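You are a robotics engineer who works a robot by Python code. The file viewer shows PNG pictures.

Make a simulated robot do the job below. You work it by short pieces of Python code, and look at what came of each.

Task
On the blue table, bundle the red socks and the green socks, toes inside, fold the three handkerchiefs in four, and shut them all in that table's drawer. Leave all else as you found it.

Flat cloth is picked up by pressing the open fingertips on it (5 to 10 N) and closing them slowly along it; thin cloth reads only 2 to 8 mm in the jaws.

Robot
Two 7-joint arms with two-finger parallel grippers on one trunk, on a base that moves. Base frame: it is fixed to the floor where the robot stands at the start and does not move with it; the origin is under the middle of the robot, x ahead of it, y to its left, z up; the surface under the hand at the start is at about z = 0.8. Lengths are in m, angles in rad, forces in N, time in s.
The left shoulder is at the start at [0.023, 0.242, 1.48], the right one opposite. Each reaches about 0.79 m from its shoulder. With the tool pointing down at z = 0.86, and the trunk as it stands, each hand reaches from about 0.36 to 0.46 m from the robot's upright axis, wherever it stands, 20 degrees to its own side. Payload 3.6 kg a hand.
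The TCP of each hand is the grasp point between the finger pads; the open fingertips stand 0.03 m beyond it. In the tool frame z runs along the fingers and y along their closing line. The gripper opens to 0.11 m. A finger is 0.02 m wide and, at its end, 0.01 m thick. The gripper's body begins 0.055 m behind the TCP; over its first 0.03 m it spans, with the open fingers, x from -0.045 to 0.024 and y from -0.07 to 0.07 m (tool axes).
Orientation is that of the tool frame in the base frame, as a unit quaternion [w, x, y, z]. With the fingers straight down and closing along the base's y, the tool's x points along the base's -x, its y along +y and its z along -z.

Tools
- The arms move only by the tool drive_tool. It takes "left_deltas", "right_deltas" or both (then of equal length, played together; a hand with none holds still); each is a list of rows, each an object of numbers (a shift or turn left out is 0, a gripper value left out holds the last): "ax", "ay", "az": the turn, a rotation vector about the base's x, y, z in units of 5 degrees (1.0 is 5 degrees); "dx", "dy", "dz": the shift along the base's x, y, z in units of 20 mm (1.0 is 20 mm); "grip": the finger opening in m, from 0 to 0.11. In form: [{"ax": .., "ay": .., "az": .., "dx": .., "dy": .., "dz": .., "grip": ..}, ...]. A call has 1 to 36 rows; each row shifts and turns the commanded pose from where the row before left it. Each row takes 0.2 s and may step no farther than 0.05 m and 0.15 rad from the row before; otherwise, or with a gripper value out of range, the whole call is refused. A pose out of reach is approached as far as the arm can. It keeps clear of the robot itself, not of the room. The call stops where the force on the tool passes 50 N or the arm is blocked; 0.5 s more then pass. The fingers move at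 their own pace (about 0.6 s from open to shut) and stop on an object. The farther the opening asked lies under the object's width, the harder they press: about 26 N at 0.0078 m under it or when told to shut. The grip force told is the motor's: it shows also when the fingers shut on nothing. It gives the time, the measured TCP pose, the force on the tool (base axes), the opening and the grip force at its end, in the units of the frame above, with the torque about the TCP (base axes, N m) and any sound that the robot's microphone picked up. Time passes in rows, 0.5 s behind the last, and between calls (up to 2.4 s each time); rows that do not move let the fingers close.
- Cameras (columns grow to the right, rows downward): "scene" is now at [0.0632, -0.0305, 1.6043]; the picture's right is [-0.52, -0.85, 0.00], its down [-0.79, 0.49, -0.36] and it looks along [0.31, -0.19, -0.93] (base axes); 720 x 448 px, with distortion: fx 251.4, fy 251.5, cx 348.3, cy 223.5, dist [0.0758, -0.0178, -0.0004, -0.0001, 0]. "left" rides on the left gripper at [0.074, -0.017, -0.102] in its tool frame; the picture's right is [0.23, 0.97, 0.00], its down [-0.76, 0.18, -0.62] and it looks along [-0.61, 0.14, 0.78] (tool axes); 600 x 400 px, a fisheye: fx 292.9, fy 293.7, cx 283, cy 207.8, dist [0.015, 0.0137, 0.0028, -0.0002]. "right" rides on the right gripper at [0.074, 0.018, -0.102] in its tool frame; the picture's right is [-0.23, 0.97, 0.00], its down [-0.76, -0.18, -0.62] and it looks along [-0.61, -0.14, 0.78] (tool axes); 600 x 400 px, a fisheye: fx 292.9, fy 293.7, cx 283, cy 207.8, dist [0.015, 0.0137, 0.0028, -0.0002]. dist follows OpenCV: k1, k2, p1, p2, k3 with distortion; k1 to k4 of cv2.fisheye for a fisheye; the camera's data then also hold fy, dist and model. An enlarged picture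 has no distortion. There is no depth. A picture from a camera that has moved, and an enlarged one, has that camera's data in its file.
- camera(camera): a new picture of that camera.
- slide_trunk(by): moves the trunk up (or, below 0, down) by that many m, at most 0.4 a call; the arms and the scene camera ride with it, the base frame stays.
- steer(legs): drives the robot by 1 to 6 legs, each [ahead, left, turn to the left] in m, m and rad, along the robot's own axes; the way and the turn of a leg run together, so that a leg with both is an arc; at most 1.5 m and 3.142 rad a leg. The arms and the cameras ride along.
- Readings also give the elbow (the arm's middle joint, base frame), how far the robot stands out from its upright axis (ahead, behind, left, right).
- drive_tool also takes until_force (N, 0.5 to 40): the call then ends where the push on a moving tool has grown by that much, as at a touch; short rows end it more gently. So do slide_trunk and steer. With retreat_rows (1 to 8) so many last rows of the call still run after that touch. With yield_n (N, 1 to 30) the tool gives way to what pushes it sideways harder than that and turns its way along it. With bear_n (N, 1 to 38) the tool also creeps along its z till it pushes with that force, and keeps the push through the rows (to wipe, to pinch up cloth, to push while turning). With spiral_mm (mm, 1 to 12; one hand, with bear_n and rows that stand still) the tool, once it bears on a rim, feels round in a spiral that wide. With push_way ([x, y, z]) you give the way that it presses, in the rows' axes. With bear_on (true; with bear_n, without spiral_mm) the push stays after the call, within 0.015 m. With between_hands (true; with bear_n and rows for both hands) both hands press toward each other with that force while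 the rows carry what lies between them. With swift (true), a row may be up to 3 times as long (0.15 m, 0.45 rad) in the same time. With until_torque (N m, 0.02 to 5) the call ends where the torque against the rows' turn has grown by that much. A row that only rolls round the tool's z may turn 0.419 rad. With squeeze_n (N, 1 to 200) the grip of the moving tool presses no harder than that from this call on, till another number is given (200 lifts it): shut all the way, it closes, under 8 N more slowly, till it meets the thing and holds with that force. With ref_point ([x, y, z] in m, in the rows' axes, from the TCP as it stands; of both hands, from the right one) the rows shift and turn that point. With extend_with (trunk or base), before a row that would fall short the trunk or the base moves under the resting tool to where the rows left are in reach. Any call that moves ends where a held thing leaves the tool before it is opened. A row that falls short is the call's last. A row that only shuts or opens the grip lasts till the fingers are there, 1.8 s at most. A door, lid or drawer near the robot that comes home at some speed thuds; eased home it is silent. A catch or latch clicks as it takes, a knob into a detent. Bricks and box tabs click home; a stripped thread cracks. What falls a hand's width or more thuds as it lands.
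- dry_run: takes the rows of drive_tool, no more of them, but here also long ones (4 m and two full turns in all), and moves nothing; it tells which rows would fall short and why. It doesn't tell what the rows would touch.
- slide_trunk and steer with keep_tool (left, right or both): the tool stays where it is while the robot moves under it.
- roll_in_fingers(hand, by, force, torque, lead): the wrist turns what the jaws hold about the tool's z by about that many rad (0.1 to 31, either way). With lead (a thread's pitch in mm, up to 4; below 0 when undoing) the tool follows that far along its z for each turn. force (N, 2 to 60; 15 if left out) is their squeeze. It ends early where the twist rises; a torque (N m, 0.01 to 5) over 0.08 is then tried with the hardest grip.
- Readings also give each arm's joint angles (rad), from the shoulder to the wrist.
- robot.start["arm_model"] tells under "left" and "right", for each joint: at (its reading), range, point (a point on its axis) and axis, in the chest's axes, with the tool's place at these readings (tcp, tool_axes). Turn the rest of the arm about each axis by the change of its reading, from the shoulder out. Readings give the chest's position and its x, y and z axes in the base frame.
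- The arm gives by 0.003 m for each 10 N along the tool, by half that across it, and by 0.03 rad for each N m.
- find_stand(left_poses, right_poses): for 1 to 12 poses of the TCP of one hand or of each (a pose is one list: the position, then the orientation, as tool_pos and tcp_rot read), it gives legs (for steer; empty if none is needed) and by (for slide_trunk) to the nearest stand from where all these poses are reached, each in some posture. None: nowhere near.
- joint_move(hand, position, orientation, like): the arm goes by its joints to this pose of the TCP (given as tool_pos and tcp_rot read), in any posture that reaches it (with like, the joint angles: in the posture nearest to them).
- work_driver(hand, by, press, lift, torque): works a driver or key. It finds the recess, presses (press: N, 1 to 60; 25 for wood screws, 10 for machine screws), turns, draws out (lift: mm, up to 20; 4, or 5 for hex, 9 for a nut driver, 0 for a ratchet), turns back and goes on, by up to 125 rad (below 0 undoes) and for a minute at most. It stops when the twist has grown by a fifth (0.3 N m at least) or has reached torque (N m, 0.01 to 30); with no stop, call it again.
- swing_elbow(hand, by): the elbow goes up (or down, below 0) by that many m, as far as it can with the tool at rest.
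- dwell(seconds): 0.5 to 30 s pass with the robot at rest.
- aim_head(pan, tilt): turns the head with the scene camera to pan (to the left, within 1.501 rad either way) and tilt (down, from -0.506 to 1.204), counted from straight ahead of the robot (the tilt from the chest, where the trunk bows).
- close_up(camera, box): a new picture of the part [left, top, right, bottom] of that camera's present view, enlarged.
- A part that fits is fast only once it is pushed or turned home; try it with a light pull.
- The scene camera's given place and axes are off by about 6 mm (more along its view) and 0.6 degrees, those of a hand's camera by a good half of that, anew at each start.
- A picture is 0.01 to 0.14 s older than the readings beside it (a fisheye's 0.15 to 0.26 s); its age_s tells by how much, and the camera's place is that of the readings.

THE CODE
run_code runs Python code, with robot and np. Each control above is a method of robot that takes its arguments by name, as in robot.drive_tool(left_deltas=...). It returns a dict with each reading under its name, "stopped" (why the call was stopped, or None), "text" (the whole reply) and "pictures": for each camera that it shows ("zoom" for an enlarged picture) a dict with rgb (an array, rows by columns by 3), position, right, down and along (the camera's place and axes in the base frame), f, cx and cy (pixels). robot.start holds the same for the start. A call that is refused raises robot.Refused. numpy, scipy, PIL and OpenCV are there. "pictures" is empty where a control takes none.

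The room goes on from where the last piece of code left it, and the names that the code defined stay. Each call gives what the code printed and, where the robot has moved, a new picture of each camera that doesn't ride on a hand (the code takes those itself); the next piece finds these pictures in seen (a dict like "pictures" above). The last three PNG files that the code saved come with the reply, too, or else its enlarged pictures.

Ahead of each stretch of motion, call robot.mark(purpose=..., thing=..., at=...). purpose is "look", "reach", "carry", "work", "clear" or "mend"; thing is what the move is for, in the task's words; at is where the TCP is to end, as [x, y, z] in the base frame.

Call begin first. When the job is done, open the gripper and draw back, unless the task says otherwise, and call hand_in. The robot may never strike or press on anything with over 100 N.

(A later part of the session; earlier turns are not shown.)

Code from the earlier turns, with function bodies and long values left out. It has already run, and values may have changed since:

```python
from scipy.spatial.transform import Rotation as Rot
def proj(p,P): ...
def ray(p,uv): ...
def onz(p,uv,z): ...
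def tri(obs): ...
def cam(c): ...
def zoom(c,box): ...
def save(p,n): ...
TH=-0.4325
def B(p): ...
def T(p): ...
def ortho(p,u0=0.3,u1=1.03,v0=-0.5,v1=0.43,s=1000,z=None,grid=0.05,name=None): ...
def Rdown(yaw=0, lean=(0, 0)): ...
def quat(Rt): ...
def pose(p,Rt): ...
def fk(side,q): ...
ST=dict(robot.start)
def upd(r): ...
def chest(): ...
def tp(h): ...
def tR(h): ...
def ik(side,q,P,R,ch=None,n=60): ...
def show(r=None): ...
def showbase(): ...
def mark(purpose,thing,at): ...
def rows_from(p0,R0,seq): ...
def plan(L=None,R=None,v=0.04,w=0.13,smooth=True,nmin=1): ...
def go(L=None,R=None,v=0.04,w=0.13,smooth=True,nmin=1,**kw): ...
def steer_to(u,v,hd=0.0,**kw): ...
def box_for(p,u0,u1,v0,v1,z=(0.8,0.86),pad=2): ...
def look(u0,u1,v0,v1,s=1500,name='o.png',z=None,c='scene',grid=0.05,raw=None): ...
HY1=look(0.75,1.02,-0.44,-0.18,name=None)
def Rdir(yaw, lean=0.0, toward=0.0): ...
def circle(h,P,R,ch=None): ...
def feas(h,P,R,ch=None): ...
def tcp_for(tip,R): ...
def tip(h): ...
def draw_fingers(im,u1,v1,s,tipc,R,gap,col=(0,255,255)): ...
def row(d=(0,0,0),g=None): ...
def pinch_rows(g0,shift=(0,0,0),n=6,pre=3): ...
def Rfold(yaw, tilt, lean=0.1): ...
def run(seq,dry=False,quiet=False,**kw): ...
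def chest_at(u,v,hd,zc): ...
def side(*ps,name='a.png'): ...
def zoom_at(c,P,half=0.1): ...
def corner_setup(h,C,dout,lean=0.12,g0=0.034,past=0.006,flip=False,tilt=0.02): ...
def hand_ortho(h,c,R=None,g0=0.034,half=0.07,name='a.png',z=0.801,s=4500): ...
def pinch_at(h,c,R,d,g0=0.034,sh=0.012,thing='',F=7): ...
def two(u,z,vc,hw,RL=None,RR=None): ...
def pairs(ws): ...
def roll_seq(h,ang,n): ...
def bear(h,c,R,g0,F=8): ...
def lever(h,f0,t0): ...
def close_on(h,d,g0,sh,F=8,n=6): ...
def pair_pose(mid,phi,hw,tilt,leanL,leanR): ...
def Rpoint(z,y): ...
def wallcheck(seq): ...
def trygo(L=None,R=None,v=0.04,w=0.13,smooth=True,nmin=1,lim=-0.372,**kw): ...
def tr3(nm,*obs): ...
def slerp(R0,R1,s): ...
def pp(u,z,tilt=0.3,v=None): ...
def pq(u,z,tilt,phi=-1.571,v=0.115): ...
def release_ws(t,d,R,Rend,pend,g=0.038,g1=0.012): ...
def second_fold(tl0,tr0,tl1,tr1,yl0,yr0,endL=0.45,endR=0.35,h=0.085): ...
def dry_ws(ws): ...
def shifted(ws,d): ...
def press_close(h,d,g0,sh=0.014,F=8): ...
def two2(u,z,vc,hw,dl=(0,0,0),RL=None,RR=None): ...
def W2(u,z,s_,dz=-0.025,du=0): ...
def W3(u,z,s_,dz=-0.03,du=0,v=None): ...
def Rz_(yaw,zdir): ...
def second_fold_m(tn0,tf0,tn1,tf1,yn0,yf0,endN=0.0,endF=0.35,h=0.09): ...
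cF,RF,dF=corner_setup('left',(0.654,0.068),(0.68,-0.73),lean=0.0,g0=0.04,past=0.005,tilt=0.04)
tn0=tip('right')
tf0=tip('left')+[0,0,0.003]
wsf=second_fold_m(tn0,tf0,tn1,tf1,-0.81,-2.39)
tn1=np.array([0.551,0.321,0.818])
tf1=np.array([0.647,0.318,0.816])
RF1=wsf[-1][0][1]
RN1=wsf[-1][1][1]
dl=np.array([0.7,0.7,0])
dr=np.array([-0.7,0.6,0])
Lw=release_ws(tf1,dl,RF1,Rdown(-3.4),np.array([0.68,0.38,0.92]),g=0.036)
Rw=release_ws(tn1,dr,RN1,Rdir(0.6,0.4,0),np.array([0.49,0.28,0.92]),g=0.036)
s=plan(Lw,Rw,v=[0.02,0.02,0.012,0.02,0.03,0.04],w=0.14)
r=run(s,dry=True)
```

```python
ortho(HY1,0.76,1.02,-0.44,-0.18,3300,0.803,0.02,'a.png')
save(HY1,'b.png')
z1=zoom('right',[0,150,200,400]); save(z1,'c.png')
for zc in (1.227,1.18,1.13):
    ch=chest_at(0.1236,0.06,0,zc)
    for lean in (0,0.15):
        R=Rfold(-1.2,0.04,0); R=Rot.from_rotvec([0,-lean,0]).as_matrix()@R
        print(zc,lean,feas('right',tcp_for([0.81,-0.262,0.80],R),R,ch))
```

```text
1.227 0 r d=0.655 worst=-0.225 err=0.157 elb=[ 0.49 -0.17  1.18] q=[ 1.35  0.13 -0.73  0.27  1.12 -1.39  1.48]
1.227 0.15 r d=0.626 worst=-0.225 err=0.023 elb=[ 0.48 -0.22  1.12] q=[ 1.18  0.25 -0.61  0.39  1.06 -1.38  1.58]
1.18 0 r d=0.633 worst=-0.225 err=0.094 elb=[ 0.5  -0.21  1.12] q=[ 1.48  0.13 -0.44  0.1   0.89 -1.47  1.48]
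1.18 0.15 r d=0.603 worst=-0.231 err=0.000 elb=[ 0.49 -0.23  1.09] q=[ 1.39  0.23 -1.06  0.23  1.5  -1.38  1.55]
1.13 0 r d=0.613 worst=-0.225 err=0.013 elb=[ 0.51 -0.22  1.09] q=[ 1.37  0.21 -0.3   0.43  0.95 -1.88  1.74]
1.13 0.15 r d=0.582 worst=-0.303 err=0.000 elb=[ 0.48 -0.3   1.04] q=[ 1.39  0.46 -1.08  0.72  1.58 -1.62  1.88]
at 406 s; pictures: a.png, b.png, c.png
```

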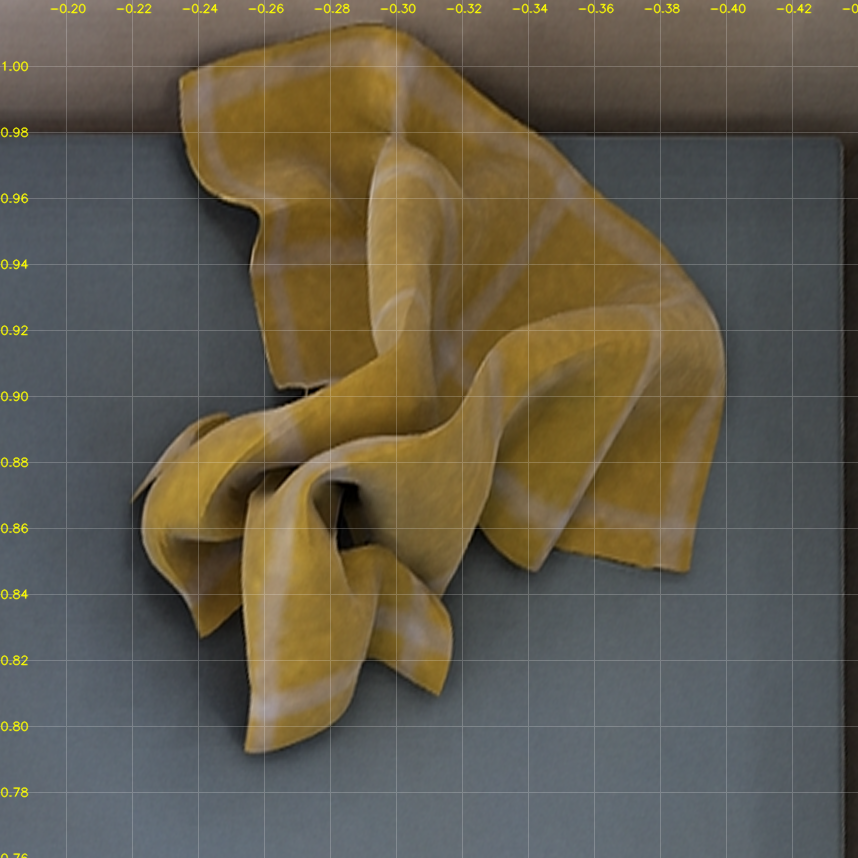

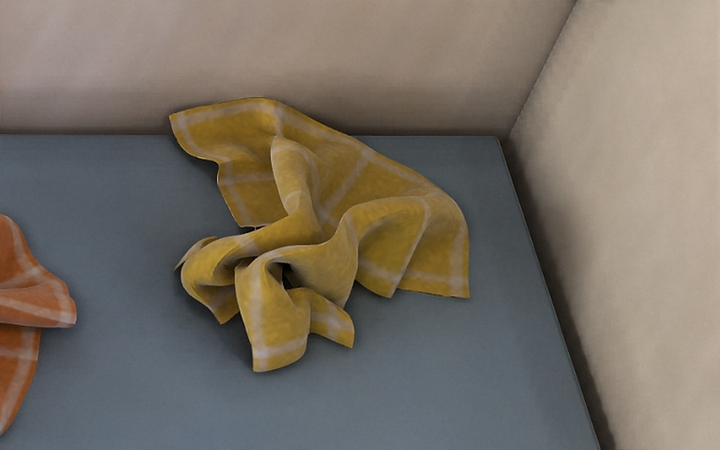

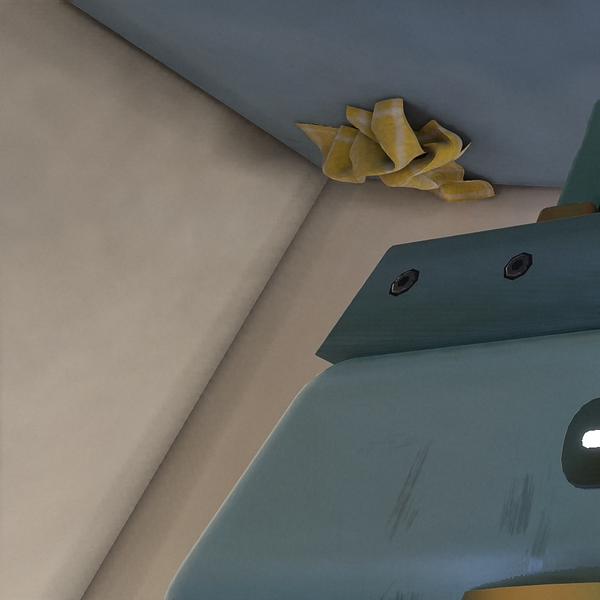

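```python
print({k:v for k,v in ST.items() if 'joint' not in k and not k.startswith('left') and not k.startswith('right') and k not in('text','pictures')})
pS=cam('right')
X=tr3('Y corner',(HY1,(254,372)),(z1,(404,99)))
X=tr3('Y arch top',(HY1,(268,255)),(z1,(415,160)))
cY,RY,dY=corner_setup('right',(0.792,-0.258),(-0.82,0.57),lean=0.0,g0=0.036,past=0.006,tilt=0.06,flip=True)
print(np.arctan2(-RY[0,1],RY[1,1]))
for zc in (1.15,1.12,1.09):
    for bv in (0.06,0.02):
        print(zc,bv,feas('right',tcp_for(cY,RY),RY,chest_at(0.1236,bv,0,zc)))
def basepose(P,R):
    Rz=Rot.from_rotvec([0,0,TH]).as_matrix(); q=Rot.from_matrix(Rz@R).as_quat(); return [float(x) for x in list(B(P))+[q[3],q[0],q[1],q[2]]]
print(robot.find_stand(right_poses=[basepose(tcp_for(cY,RY),RY)])['text'])
```

```text
{'stopped': None, 'time': 406.3, 'trunk travel left (down, up)': [-0.34, 0.423], 'robot x, y, heading': [0.1776, 0.0897, -0.435], 'stands out': [0.56, 0.28, 0.51, 0.48], 'chest position': [0.2153, 0.0707, 1.2259], 'chest axes': [[0.9003, -0.4199, -0.1149], [0.4227, 0.9063, -0.0002], [0.1042, -0.0484, 0.9934]], 'head pan, tilt': [0.002, 0.998], 'arm_model': {'left': {'at': [0.34715, 0.02635, -1.1479, 1.24808, 0.82676, -1.64619, 1.55055], 'range': [[-1.15192, 2.96706], [-0.40143, 2.56563], [-2.56563, 2.56563], [0.03491, 2.51327], [-2.86234, 2.86234], [-2.86234, 2.86234], [-3.00197, 3.00197]], 'point': [[0.0196, 0.1739, 0.0002], [0.0196, 0.242, 0.0002], [0.0515, 0.2444, -0.0878], [0.1373, 0.2235, -0.2896], [0.1875, 0.1538, -0.3339], [0.2818, -0.0139, -0.3705], [0.282, -0.0142, -0.4255]], 'axis': [[0.0, -1.0, 0.0002], [0.9403, 0.0001, 0.3405], [-0.3403, -0.0261, 0.9399], [-0.8538, -0.4103, -0.3205], [-0.4817, 0.8562, 0.1869], [-0.8676, -0.0124, 0.4972], [-0.0036, 0.006, 1.0]], 'slides': [False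, False, False, False, False, False, False], 'tcp': [0.2825, -0.015, -0.5605], 'tool_axes': [[-1.0, 0.0025, -0.0036], [0.0025, 1.0, -0.006], [0.0036, -0.006, -1.0]]}, 'right': {'at': [0.2899, 0.90687, -1.14127, 1.64951, 1.05418, -1.19991, 1.14371], 'range': [[-1.15192, 2.96706], [-0.40143, 2.56563], [-2.56563, 2.56563], [0.03491, 2.51327], [-2.86234, 2.86234], [-2.86234, 2.86234], [-3.00197, 3.00197]], 'point': [[0.0196, -0.1734, 0.0003], [0.0196, -0.2415, 0.0003], [0.0361, -0.3152, -0.055], [0.0923, -0.4709, -0.2004], [0.153, -0.4353, -0.2667], [0.2682, -0.3139, -0.3683], [0.2687, -0.3141, -0.4233]], 'axis': [[0.0, -1.0, 0.0002], [-0.9582, 0.0, -0.2862], [0.1763, -0.7877, -0.5903], [0.7773, -0.2565, 0.5745], [0.5882, 0.6203, -0.5189], [0.7947, -0.3576, -0.4904], [0.0102, -0.0046, -0.9999]], 'slides': [False, False, False, False, False, False, False], 'tcp': [0.2701, -0.3148, -0.5583], 'tool_axes': [[-0.9999, -0.0044, -0.0102], [-0.0043, 1.0, -0.0047], [0.0102, -0.0046, -0.9999]]}}, 'the right forearm leant on something, up to 48 N': '', 'stops so far': 1, 'the right forearm leant on something, up to 11 N': ''}
Y corner [ 0.7824 -0.2521  0.8115] [[2.3, 3.2], [2.0, 1.8]]
Y arch top [ 0.8442 -0.2622  0.8406] [[1.5, 1.6], [1.2, 0.8]]
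0.9633517288072485
1.15 0.06 r d=0.609 worst=-0.221 err=0.007 elb=[ 0.5  -0.23  1.07] q=[ 1.49  0.15 -0.59  0.08  1.05 -1.59 -0.59]
1.15 0.02 r d=0.605 worst=-0.240 err=0.002 elb=[ 0.51 -0.24  1.08] q=[ 1.48  0.14 -1.12  0.19  1.56 -1.61 -0.44]
1.12 0.06 r d=0.598 worst=-0.260 err=0.000 elb=[ 0.5  -0.26  1.05] q=[ 1.49  0.32 -1.08  0.46  1.61 -1.77 -0.33]
1.12 0.02 r d=0.594 worst=-0.292 err=0.000 elb=[ 0.5  -0.29  1.04] q=[ 1.47  0.29 -1.09  0.54  1.62 -1.8  -0.21]
1.09 0.06 r d=0.588 worst=-0.287 err=0.000 elb=[ 0.5  -0.28  1.02] q=[ 1.51  0.4  -1.06  0.64  1.67 -1.9  -0.18]
1.09 0.02 r d=0.584 worst=-0.315 err=0.000 elb=[ 0.51 -0.31  1.02] q=[ 1.5   0.36 -1.08  0.69  1.68 -1.93 -0.08]
legs: [[0.075, -0.075, 0.0], [0.0, 0.0, 0.262]]
by: -0.1
at 406 s; pictures: scene
```

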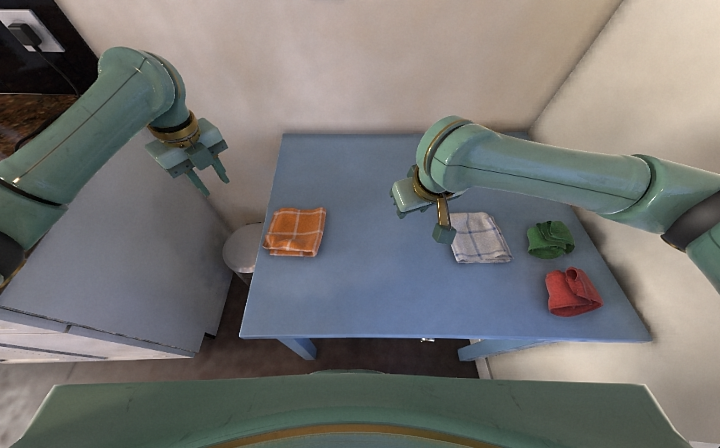

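```python
cY,RY,dY=corner_setup('right',(0.784,-0.256),(-0.82,0.57),lean=0.0,g0=0.036,past=0.006,tilt=0.05,flip=True)
print(feas('right',tcp_for(cY,RY),RY,chest_at(0.12,0.055,0.32,1.226)))
mark('reach','yellow handkerchief',tcp_for(cY,RY))
steer_to(0.12,0.055,0.32)
Lw=[(tp('left')+[0.02,-0.02,0.01],Rdown(-1.3)),(np.array([0.55,0.43,0.98]),Rdown(-0.8))]
r=trygo(L=Lw,R=[(np.array([0.73,-0.17,0.93]),slerp(tR('right'),RY,0.8)),(tcp_for(cY+[-0.004,0.003,0.05],RY),RY)],v=0.04)
if r:
    pH=cam('right'); side(hand_ortho('right',cY,RY,0.036,name=None),pH,name='a.png'); pY=zoom_at('scene',(0.82,-0.27,0.81),0.08); save(pY,'b.png')
```

```text
r d=0.577 worst=-0.294 err=0.000 elb=[ 0.51 -0.29  1.11] q=[ 1.09  0.82 -1.1   0.78  1.68 -1.51 -0.28]
left p [0.5117 0.4859 0.9606] z [-0. -0. -1.] y [ 0.91 -0.4  -0.  ] F [ 0.5 -0.3 -0.2] gap 0.0361 gf 0.0 elb [0.238 0.552 1.085] q [ 1.01  0.73 -0.8   1.64  1.96 -2.35 -0.79]
right p [0.5761 0.0645 0.9602] z [ 0.28  0.09 -0.96] y [-0.57  0.82 -0.09] F [-0.5 -0.2  0.5] gap 0.0361 gf 0.0 elb [ 0.535 -0.241  1.118] q [ 1.25  0.66 -1.36  2.12  1.61 -2.    1.72]
base [0.1202 0.0576] hd 0.316 out [0.56, 0.31, 0.51, 0.48] chest [0.1601 0.0685 1.226 ] bow [ 0.944   0.3096 -0.1146] [-0.339, 0.424] [0.002, 0.998]
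dry 12 every row is in reach
left p [0.5493 0.4301 0.9799] z [ 0. -0. -1.] y [ 0.72  0.7  -0.  ] F [0.3 0.3 0. ] gap 0.0361 gf 0.0 elb [0.284 0.539 1.122] q [ 1.24  0.64 -1.07  1.57  2.   -2.22  0.47]
right p [ 0.788  -0.2591  0.8805] z [ 0.04 -0.03 -1.  ] y [-0.82  0.57 -0.05] F [-0.6 -0.4  0.3] gap 0.0361 gf 0.0 elb [ 0.502 -0.317  1.124] q [ 1.12  0.92 -1.07  0.98  1.74 -1.66 -0.13]
at 411 s; pictures: scene, a.png, b.png
```

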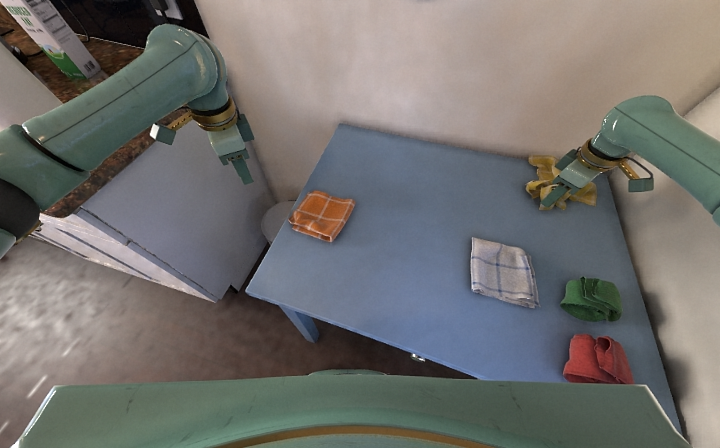

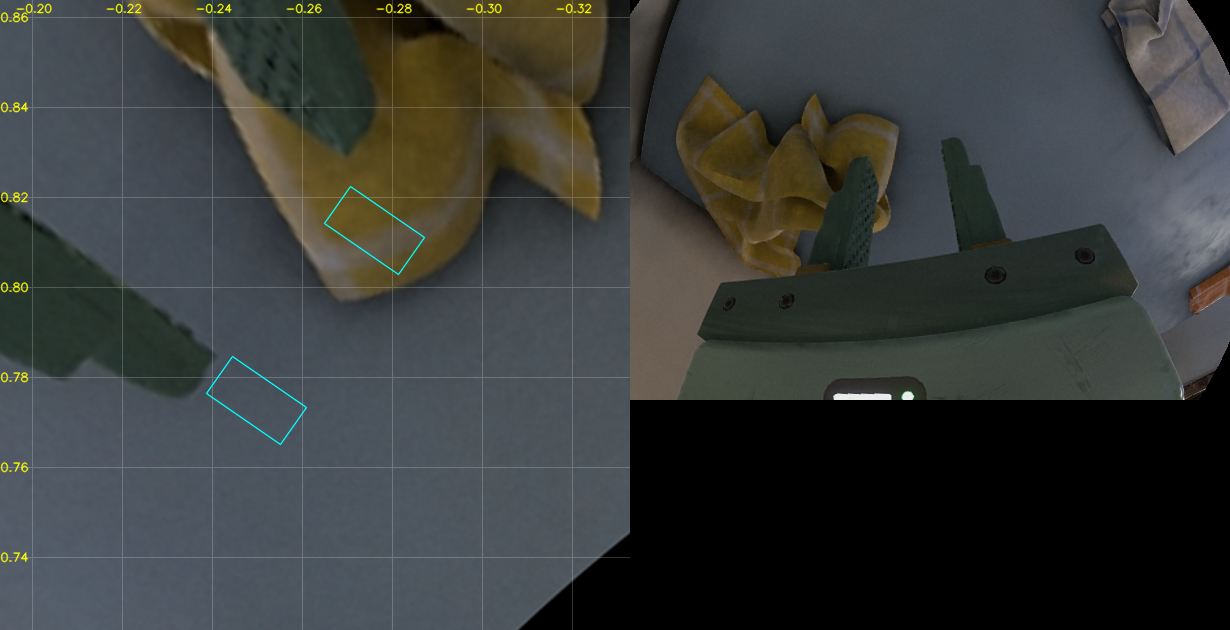

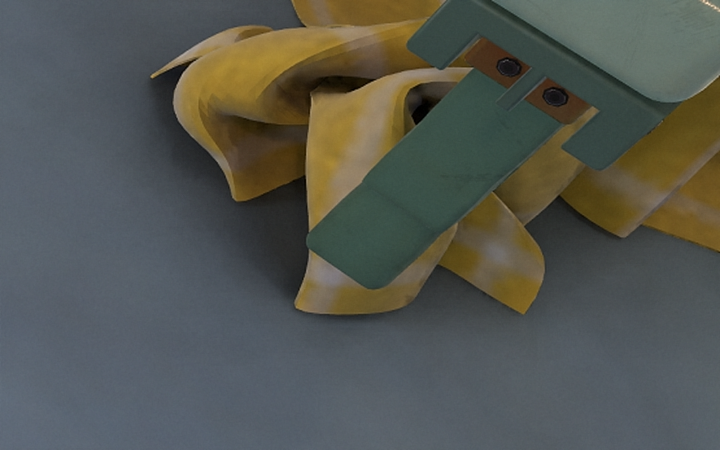

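```python
zh=zoom('right',[200,90,300,190]); save(zh,'a.png')
X=tr3('corner',(pY,(296,307)),(pH,(269,127)))
X=tr3('corner3',(pY,(296,307)),(z1,(404,99)),(pH,(269,127)))
print(T(onz(pH,(269,127),0.801)),T(onz(pY,(296,307),0.801)))
```

```text
corner [ 0.8034 -0.2638  0.7892] [[2.2, 5.8], [-0.3, 2.4]]
corner3 [ 0.7993 -0.2648  0.7963] [[22.6, 3.1], [4.9, -1.2], [1.6, 1.8]]
[[ 0.7972 -0.2674  0.801 ]] [[ 0.7939 -0.2559  0.801 ]]
at 411 s; pictures: a.png
```

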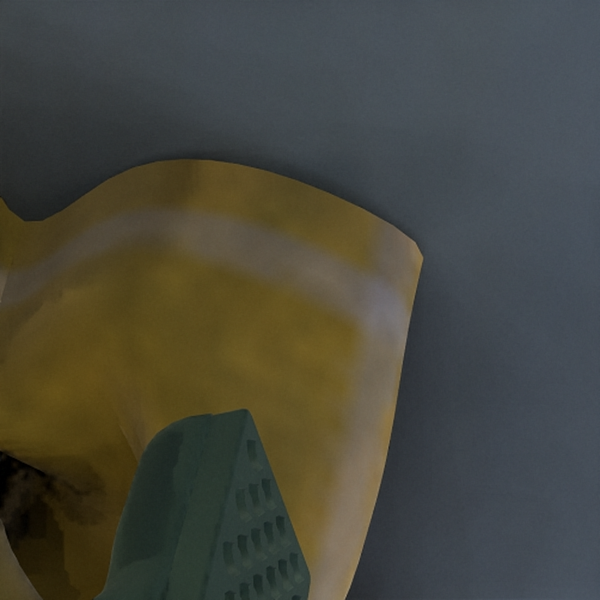

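```python
cY,RY,dY=corner_setup('right',(0.797,-0.267),(-0.80,0.60),lean=0.0,g0=0.036,past=0.008,tilt=0.05,flip=True)
print(feas('right',tcp_for(cY,RY),RY))
mark('reach','yellow handkerchief corner',tcp_for(cY,RY))
r=trygo(R=[(tcp_for(cY+[0,0,0.036],RY),RY),(tcp_for(cY+[0,0,0.005],RY),RY)],v=[0.02,0.01])
side(hand_ortho('right',cY,RY,0.036,name=None),zoom('right',[190,70,380,260]),name='a.png'); save(zoom_at('scene',(0.81,-0.27,0.81),0.06),'b.png')
```

```text
r d=0.590 worst=-0.274 err=0.000 elb=[ 0.52 -0.27  1.11] q=[ 1.12  0.75 -1.06  0.61  1.65 -1.51 -0.36]
dry 6 every row is in reach
left p [0.5495 0.4304 0.9798] z [ 0. -0. -1.] y [ 0.72  0.7  -0.  ] F [0.3 0.3 0.2] gap 0.0361 gf 0.0 elb [0.284 0.539 1.122] q [ 1.24  0.64 -1.07  1.57  2.   -2.22  0.47]
right p [ 0.8047 -0.2711  0.8359] z [ 0.04 -0.04 -1.  ] y [-0.8   0.6  -0.05] F [-0.5 -0.4  0.5] gap 0.0361 gf 0.1 elb [ 0.519 -0.274  1.107] q [ 1.13  0.76 -1.06  0.64  1.65 -1.53 -0.34]
at 412 s; pictures: scene, a.png, b.png
```

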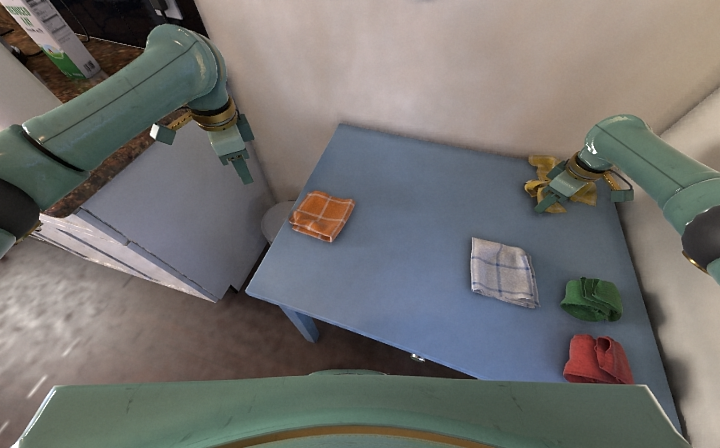

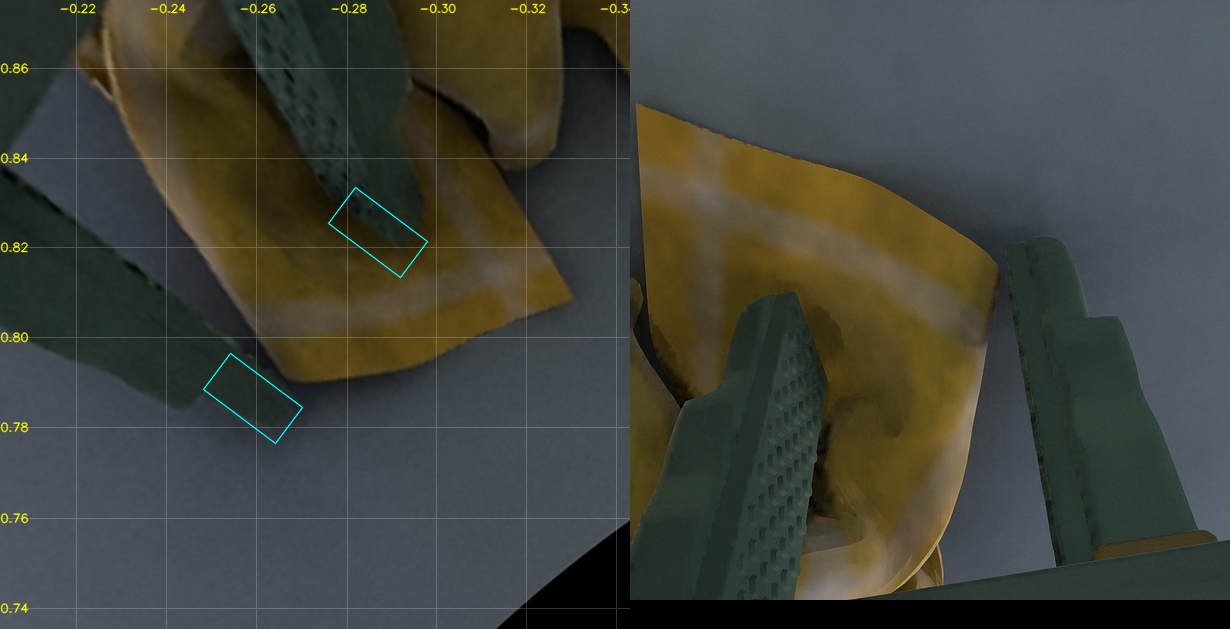

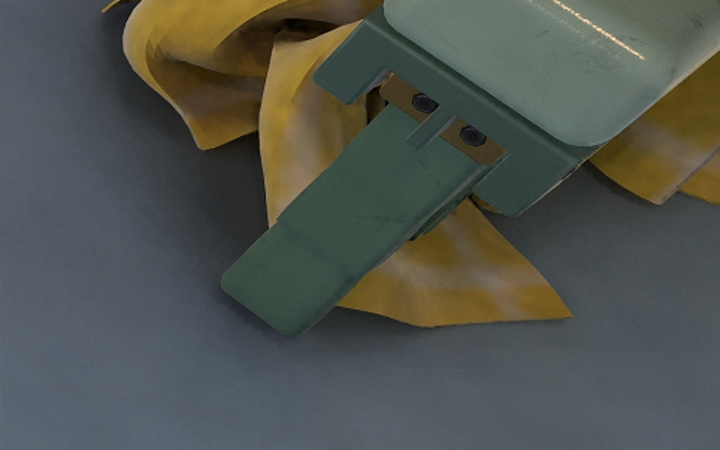

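```python
mark('work','yellow handkerchief corner',tcp_for(cY,RY))
press_close('right',dY,0.036,sh=0.014)
save(zoom('right',[190,70,380,260]),'a.png')
```

```text
tip [ 0.8057 -0.2719  0.8017] f [ 1.7  0.2 -7. ] t [-0.207  0.022 -0.042] lever y 0.029 x -0.004 ytilt -0.048
right gap 0.0023 gf 26.4 tip [ 0.8183 -0.2808  0.8018] None
at 416 s; pictures: scene, a.png
```

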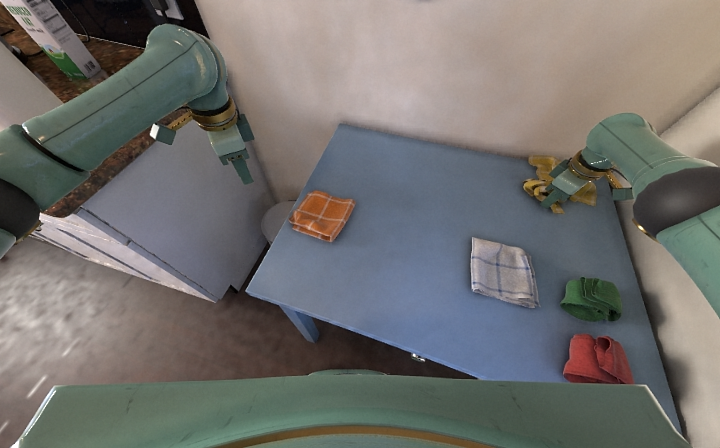

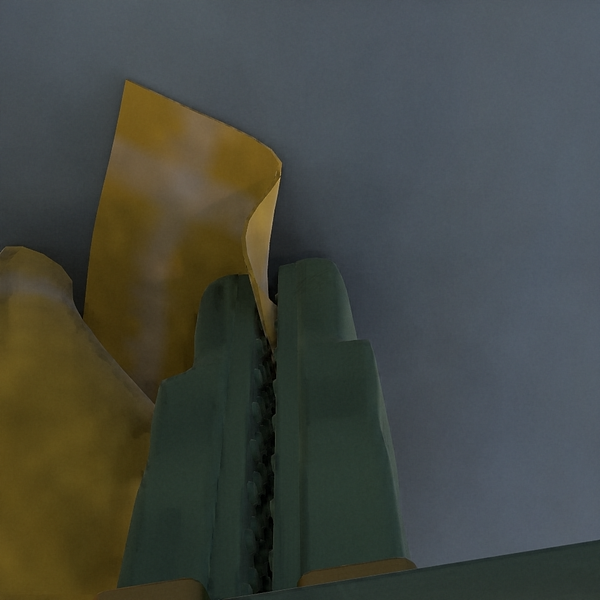

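```python
R0=tR('right'); R1=Rot.from_rotvec(np.cross([0,0,-1.],[0.8,-0.6,0])*0.2).as_matrix()@R0
print(R1[:,2])
P=[((0.812,-0.272,0.835),R0),((0.785,-0.2,0.89),R1),((0.765,-0.08,0.91),R1),((0.70,0.015,0.885),R1),((0.60,0.095,0.85),R1),((0.51,0.15,0.825),R1)]
Rw=[(tcp_for(p,R),R) for p,R in P]
mark('carry','yellow handkerchief',Rw[-1][0])
r=trygo(R=Rw,v=[0.02,0.035,0.04,0.04,0.035,0.03])
if r:
    zz=look(0.42,0.90,-0.25,0.30,s=1700,name='b.png',z=0.803); side(cam('left'),cam('right'),name='a.png')
```

```text
[ 0.203  -0.1487 -0.9678]
dry 20 every row is in reach
left p [0.5495 0.4304 0.9798] z [ 0. -0. -1.] y [ 0.72  0.7  -0.  ] F [ 0.  -0.3 -0.2] gap 0.0361 gf 0.0 elb [0.284 0.539 1.122] q [ 1.24  0.64 -1.07  1.57  2.   -2.22  0.47]
right p [0.5027 0.1541 0.8512] z [ 0.2  -0.15 -0.97] y [-0.78  0.58 -0.25] F [-0.1 -0.5  0.3] gap 0.0023 gf 26.2 elb [ 0.516 -0.101  1.061] q [ 1.13  0.19 -1.57  1.7   1.62 -2.15  1.64]
at 420 s; pictures: scene, b.png, a.png
```

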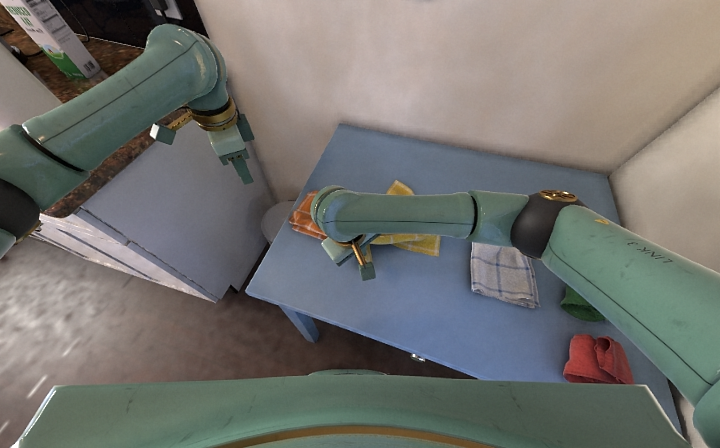

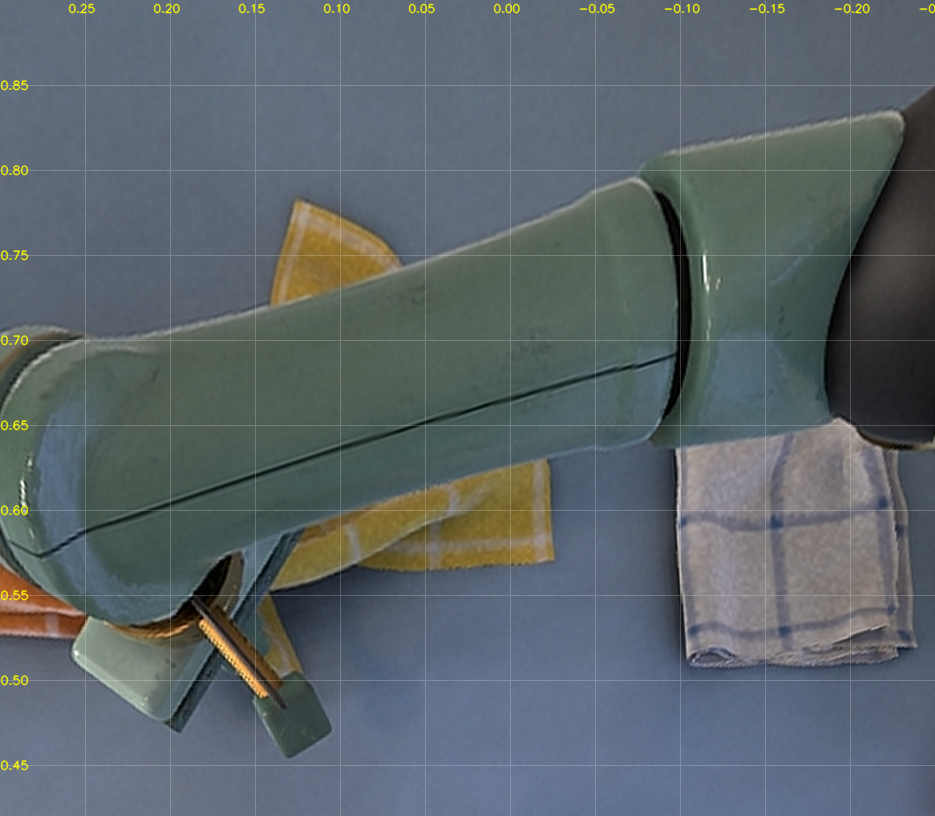

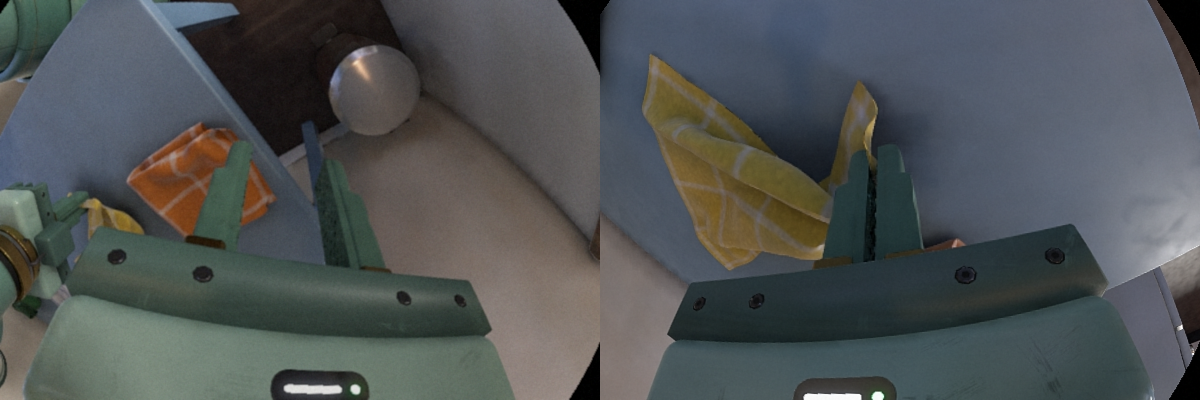

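```python
pR=cam('right'); ortho(pR,0.43,0.72,-0.08,0.22,3000,0.803,0.02,'a.png'); save(zoom('right',[200,60,330,200]),'b.png'); save(zoom_at('scene',(0.54,0.08,0.81),0.09),'c.png')
```

```text
at 420 s; pictures: a.png, b.png, c.png
```

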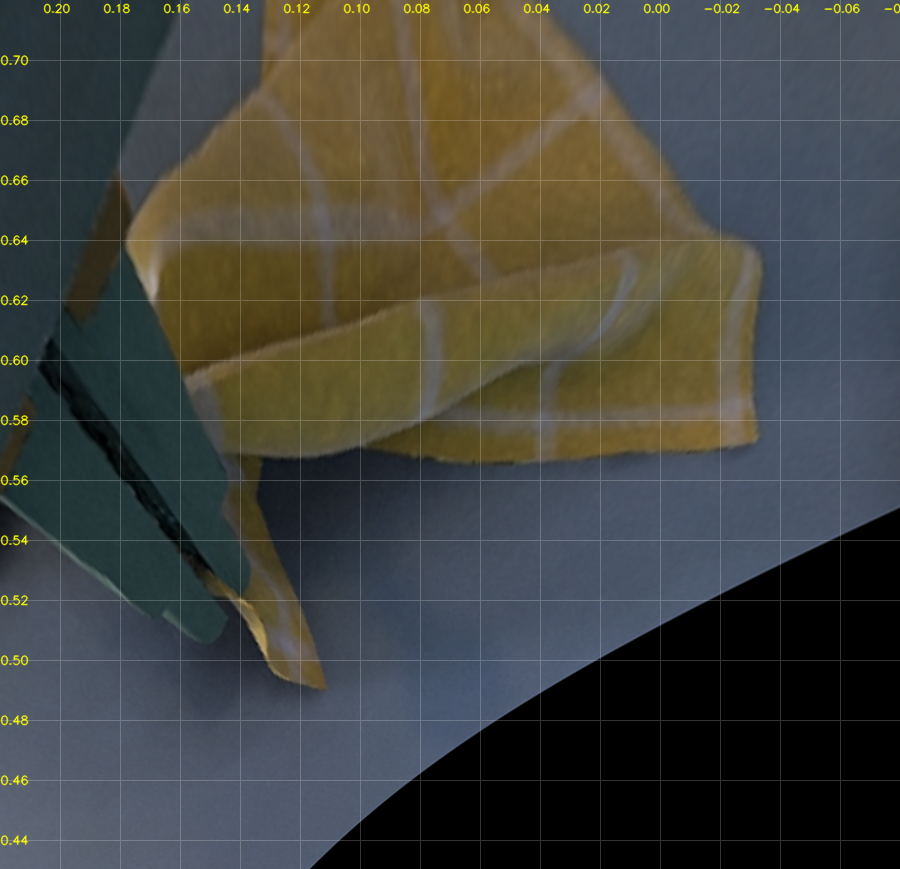

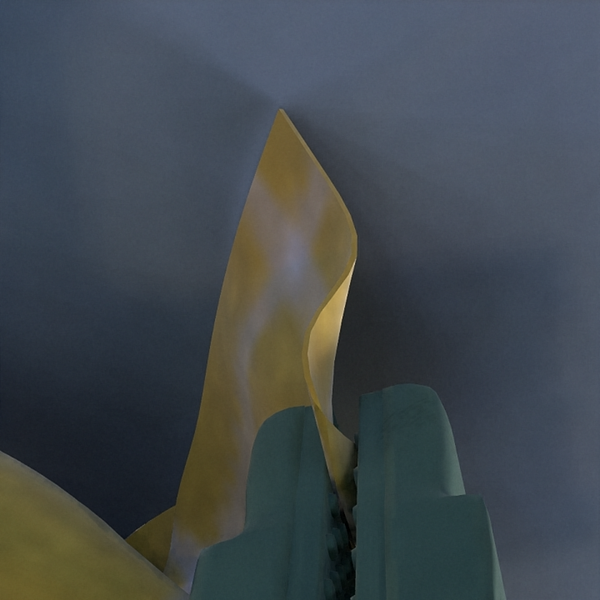

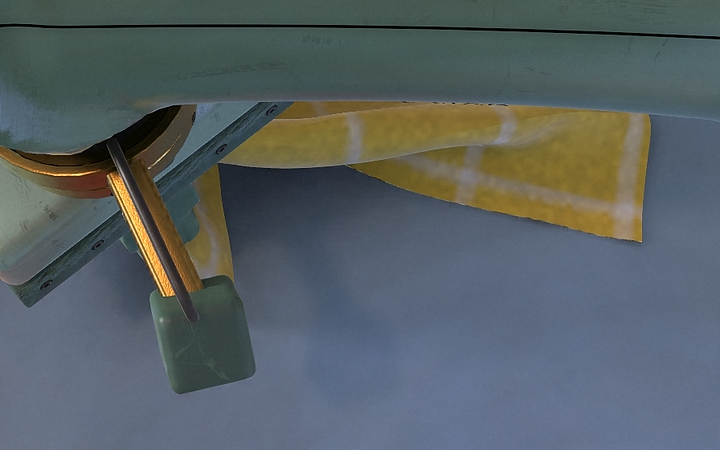

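```python
R1=tR('right'); t=np.array([0.492,0.166,0.809])
mark('carry','yellow handkerchief',tcp_for(t,R1))
r=trygo(R=[(tcp_for(t,R1),R1)],v=0.012,quiet=True)
cB,RB,dB=corner_setup('right',(0.573,-0.033),(-0.70,-0.71),lean=0.0,g0=0.036,past=0.006,tilt=0.04)
d=np.array([-0.6,0.8,0])
Rw=[(tcp_for(t+d*0.002+[0,0,0.002],R1),R1,0.014),(tcp_for(t+d*0.003+[0,0,0.003],R1),),(tcp_for(t+d*0.018+[0,0,0.012],R1),),(tcp_for(t+d*0.02+[0,0,0.05],R1),R1,0.036),(np.array([0.51,0.07,0.92]),Rdown(0.1)),(tcp_for(cB+[-0.01,-0.01,0.07],RB),RB)]
pl,Rl=tp('left'),tR('left')
Lw=[(pl,Rl)]*4+[(pl+[-0.01,-0.03,-0.005],Rdown(-0.7)),(np.array([0.50,0.27,0.93]),Rdown(-0.6))]
s=plan(Lw,Rw,v=[0.02,0.02,0.012,0.025,0.04,0.035],w=0.14); print(wallcheck(s)); r=run(s,dry=True)
if 'every row' in r['text'] and wallcheck(s)>-0.372:
    mark('reach','yellow handkerchief corner',Rw[-1][0]); run(s)
    zz=look(0.42,0.84,-0.14,0.28,s=2100,name='b.png',z=0.803); side(cam('left'),cam('right'),name='a.png')
```

```text
dry 3 every row is in reach
-0.3207675885779809
dry 20 every row is in reach
left p [0.5001 0.2703 0.9302] z [-0.  0. -1.] y [0.56 0.83 0.  ] F [-0.   0.3 -0.1] gap 0.0361 gf 0.0 elb [0.316 0.492 1.092] q [ 1.19  0.45 -1.31  1.83  1.88 -2.12  1.1 ]
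right p [ 0.5711 -0.0353  0.9012] z [ 0.03  0.02 -1.  ] y [0.7  0.71 0.04] F [-0.2 -0.1  0.2] gap 0.0363 gf 0.1 elb [ 0.498 -0.321  1.12 ] q [ 1.13  0.93 -1.36  2.07  1.7  -1.79  2.77]
at 426 s; pictures: scene, b.png, a.png
```

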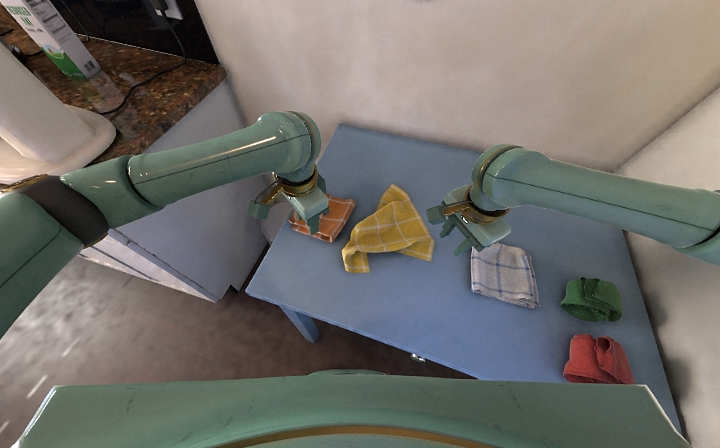

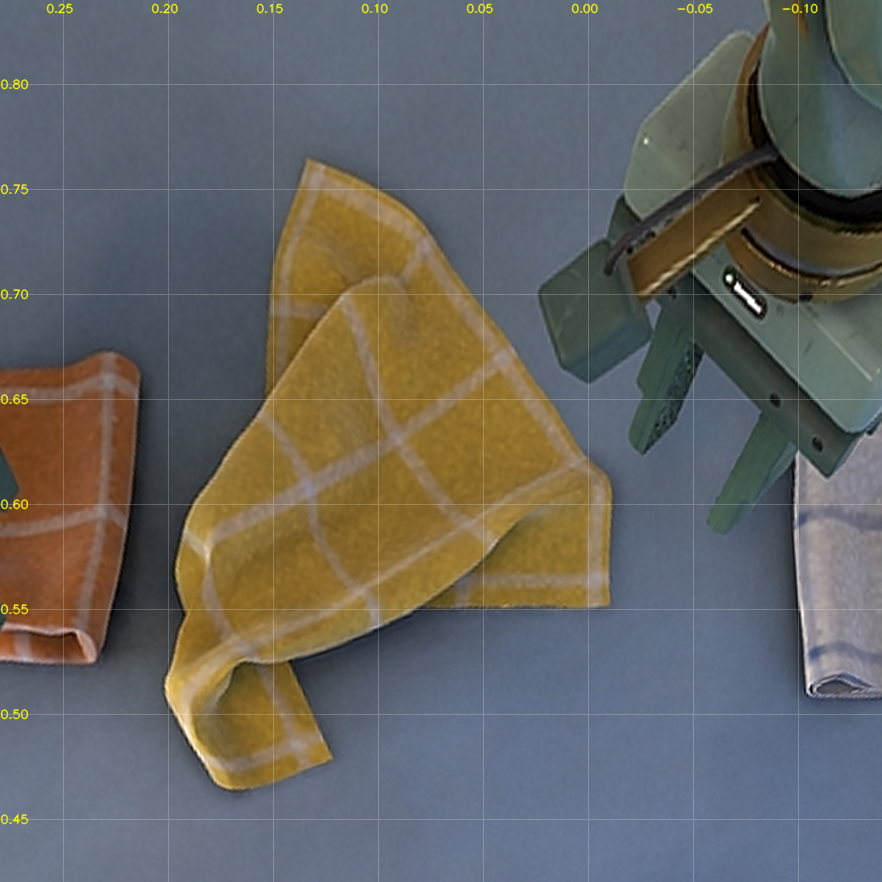

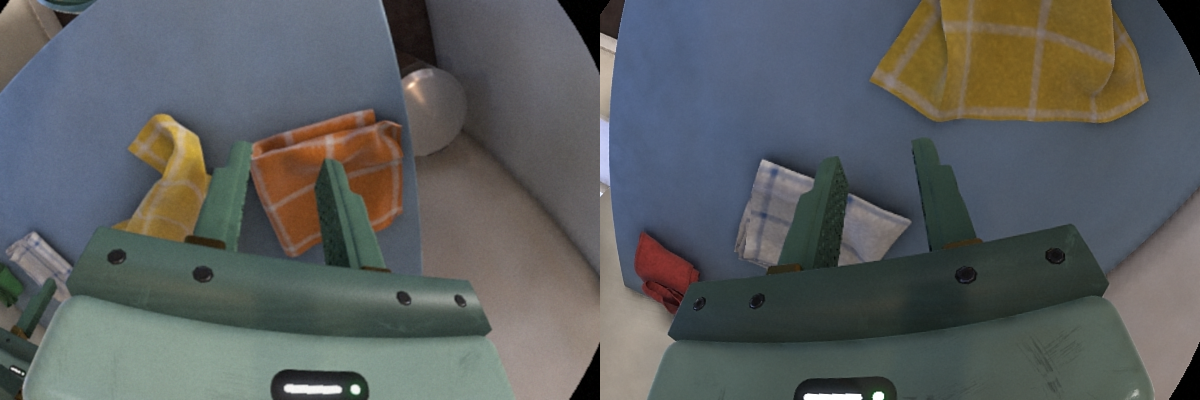

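```python
cB,RB,dB=corner_setup('right',(0.553,-0.017),(-0.70,-0.71),lean=0.0,g0=0.036,past=0.006,tilt=0.04)
print(circle('right',tp('right'),tR('right'),chest_at(0.1236,0.045,0,1.226)))
mark('reach','yellow handkerchief corner',tcp_for(cB,RB))
steer_to(0.1236,0.045,0.0,keep_tool='both')
cA,RA,dA=corner_setup('left',(0.479,0.117),(-0.42,-0.91),lean=0.0,g0=0.036,past=0.006,tilt=0.04,flip=True)
r=trygo(L=[(np.array([0.49,0.23,0.905]),RA)],R=[(tcp_for(cB+[0,0,0.028],RB),RB)],v=0.02)
hand_ortho('right',cB,RB,0.036)
```

```text
(np.float64(0.4325760502353355), np.float64(-0.307533483848463))
left p [0.4973 0.2746 0.9302] z [ 0.    0.01 -1.  ] y [0.56 0.83 0.01] F [ 0.4  0.1 -0.1] gap 0.0361 gf 0.2 elb [0.352 0.525 1.116] q [ 1.08  0.94 -1.23  2.17  1.85 -2.    1.22]
right p [ 0.5714 -0.0305  0.9011] z [ 0.03  0.02 -1.  ] y [0.69 0.72 0.04] F [-0.3 -0.3  0.4] gap 0.0363 gf 0.1 elb [ 0.454 -0.301  1.097] q [ 1.22  0.44 -1.41  1.74  1.74 -1.9   2.65]
base [0.1231 0.0434] hd 0.014 out [0.5, 0.29, 0.55, 0.41] chest [0.1653 0.0438 1.2269] bow [ 0.9934  0.0129 -0.1143] [-0.34, 0.423] [0.002, 0.998]
dry 3 every row is in reach
left p [0.4901 0.2299 0.9049] z [ 0.02  0.04 -1.  ] y [0.42 0.91 0.04] F [ 0.2 -0.1  0. ] gap 0.0361 gf 0.0 elb [0.379 0.491 1.094] q [ 1.08  0.8  -1.34  2.15  1.75 -2.02  1.52]
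right p [ 0.5604 -0.0087  0.8587] z [ 0.02  0.03 -1.  ] y [0.7  0.71 0.04] F [-0.5 -0.2  0.2] gap 0.0363 gf 0.0 elb [ 0.448 -0.282  1.071] q [ 1.14  0.38 -1.44  1.67  1.62 -1.82  2.63]
at 430 s; pictures: scene, a.png
```

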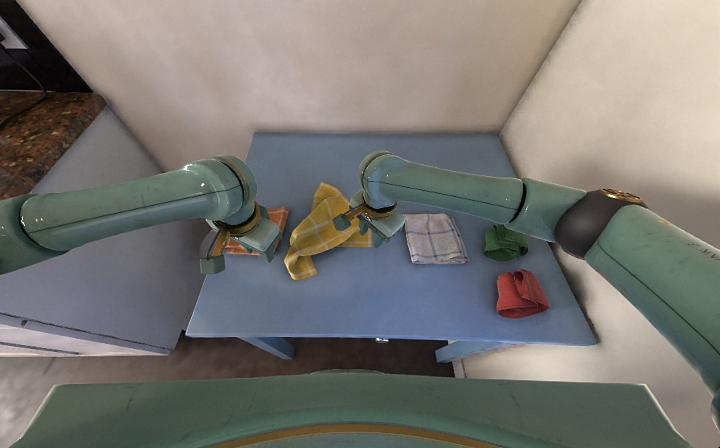

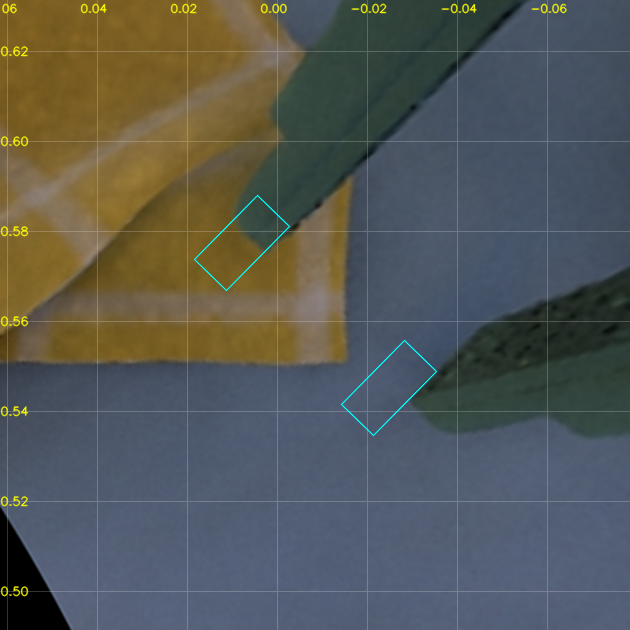

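```python
cB,RB,dB=corner_setup('right',(0.551,-0.0155),(-0.70,-0.71),lean=0.0,g0=0.036,past=0.004,tilt=0.04)
mark('work','yellow handkerchief corner',tcp_for(cB,RB))
go(R=[(tcp_for(cB-RB[:,2]*0.007,RB),RB)],v=0.012,quiet=True)
press_close('right',dB,0.036,sh=0.015)
zr=zoom('right',[190,70,380,260])
if ST['right_finger_gap']<0.006:
    tB=tip('right')+[0,-0.012,0.012]; RB2=Rz_(-0.7,(0.12,0.48,-0.87))
    mark('reach','yellow handkerchief corner',tcp_for(cA,RA))
    r=trygo(L=[(np.array([0.487,0.20,0.89]),RA),(tcp_for(cA+[0,0,0.034],RA),RA)],R=[(tcp_for(tB,RB2),RB2),(tcp_for(tB,RB2),RB2)],v=0.022)
    side(zr,hand_ortho('left',cA,RA,0.036,name=None),name='a.png')
else: save(zr,'a.png')
```

```text
tip [ 0.5609 -0.0055  0.8002] f [ 0.4 -1.6 -9.4] t [ 0.239  0.048 -0.019] lever y -0.020 x 0.004 ytilt 0.038
right gap 0.0023 gf 3.6 tip [0.5712 0.0047 0.8001] None
dry 8 every row is in reach
left p [0.4836 0.1269 0.8649] z [ 0.01  0.04 -1.  ] y [0.42 0.91 0.04] F [0.5 0.  0.1] gap 0.0361 gf 0.1 elb [0.417 0.402 1.054] q [ 1.05  0.46 -1.44  1.96  1.66 -2.05  1.69]
right p [ 0.5674 -0.021   0.8363] z [ 0.12  0.48 -0.87] y [0.61 0.65 0.45] F [-0.7 -0.2  0.4] gap 0.0023 gf 4.3 elb [ 0.382 -0.351  1.033] q [ 0.87  0.61 -1.22  1.76  1.38 -1.21  2.04]
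at 436 s; pictures: scene, a.png
```

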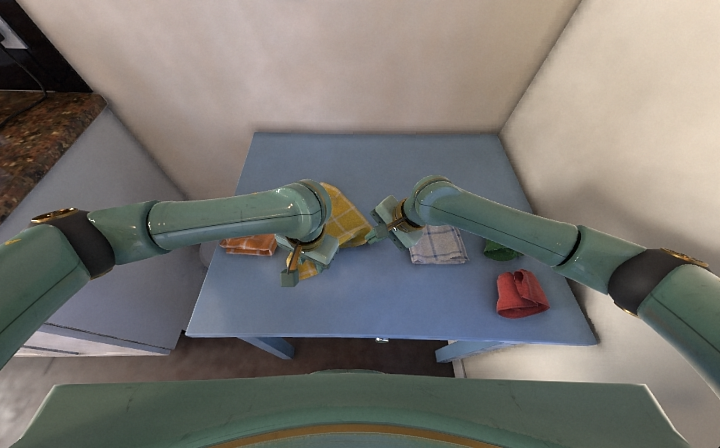

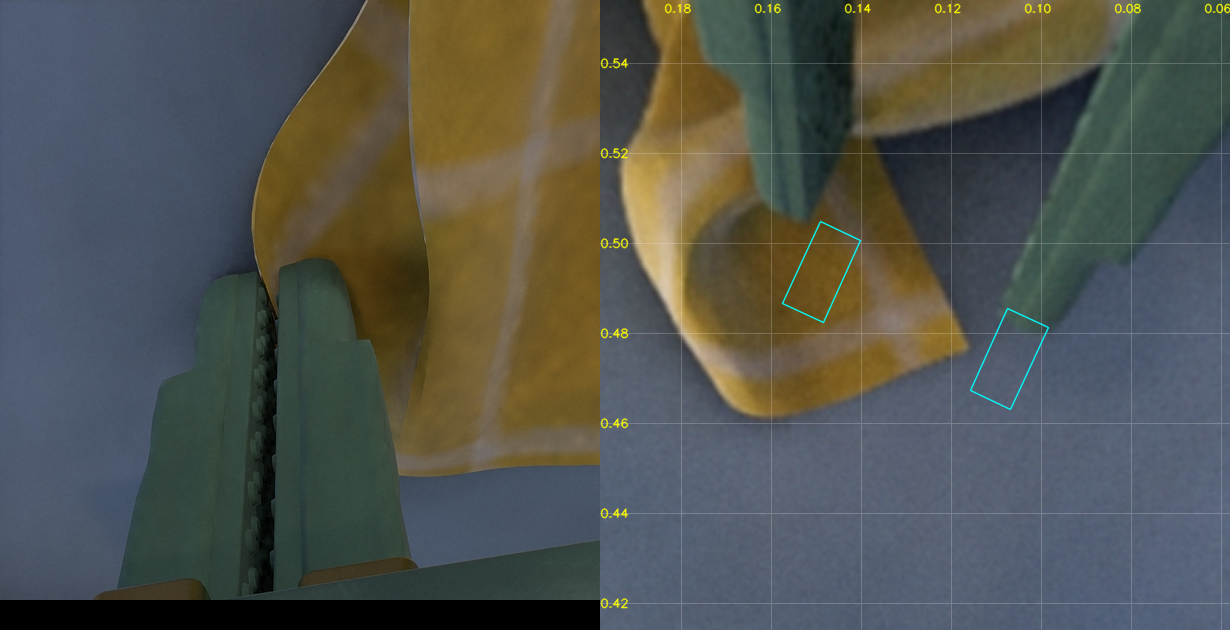

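```python
cA,RA,dA=corner_setup('left',(0.4765,0.116),(-0.40,-0.92),lean=0.0,g0=0.036,past=0.004,tilt=0.04,flip=True)
mark('work','yellow handkerchief corner',tcp_for(cA,RA))
go(L=[(tcp_for(cA-RA[:,2]*0.007,RA),RA)],v=0.012,quiet=True)
press_close('left',dA,0.036,sh=0.015)
save(zoom('left',[190,70,380,260]),'a.png')
```

```text
tip [0.4824 0.1284 0.7987] f [ 0.8  0.2 -9.3] t [0.166 0.054 0.031] lever y -0.018 x 0.003 ytilt 0.031
left gap 0.0018 gf 2.8 tip [0.4879 0.1418 0.7986] None
at 441 s; pictures: scene, a.png
```

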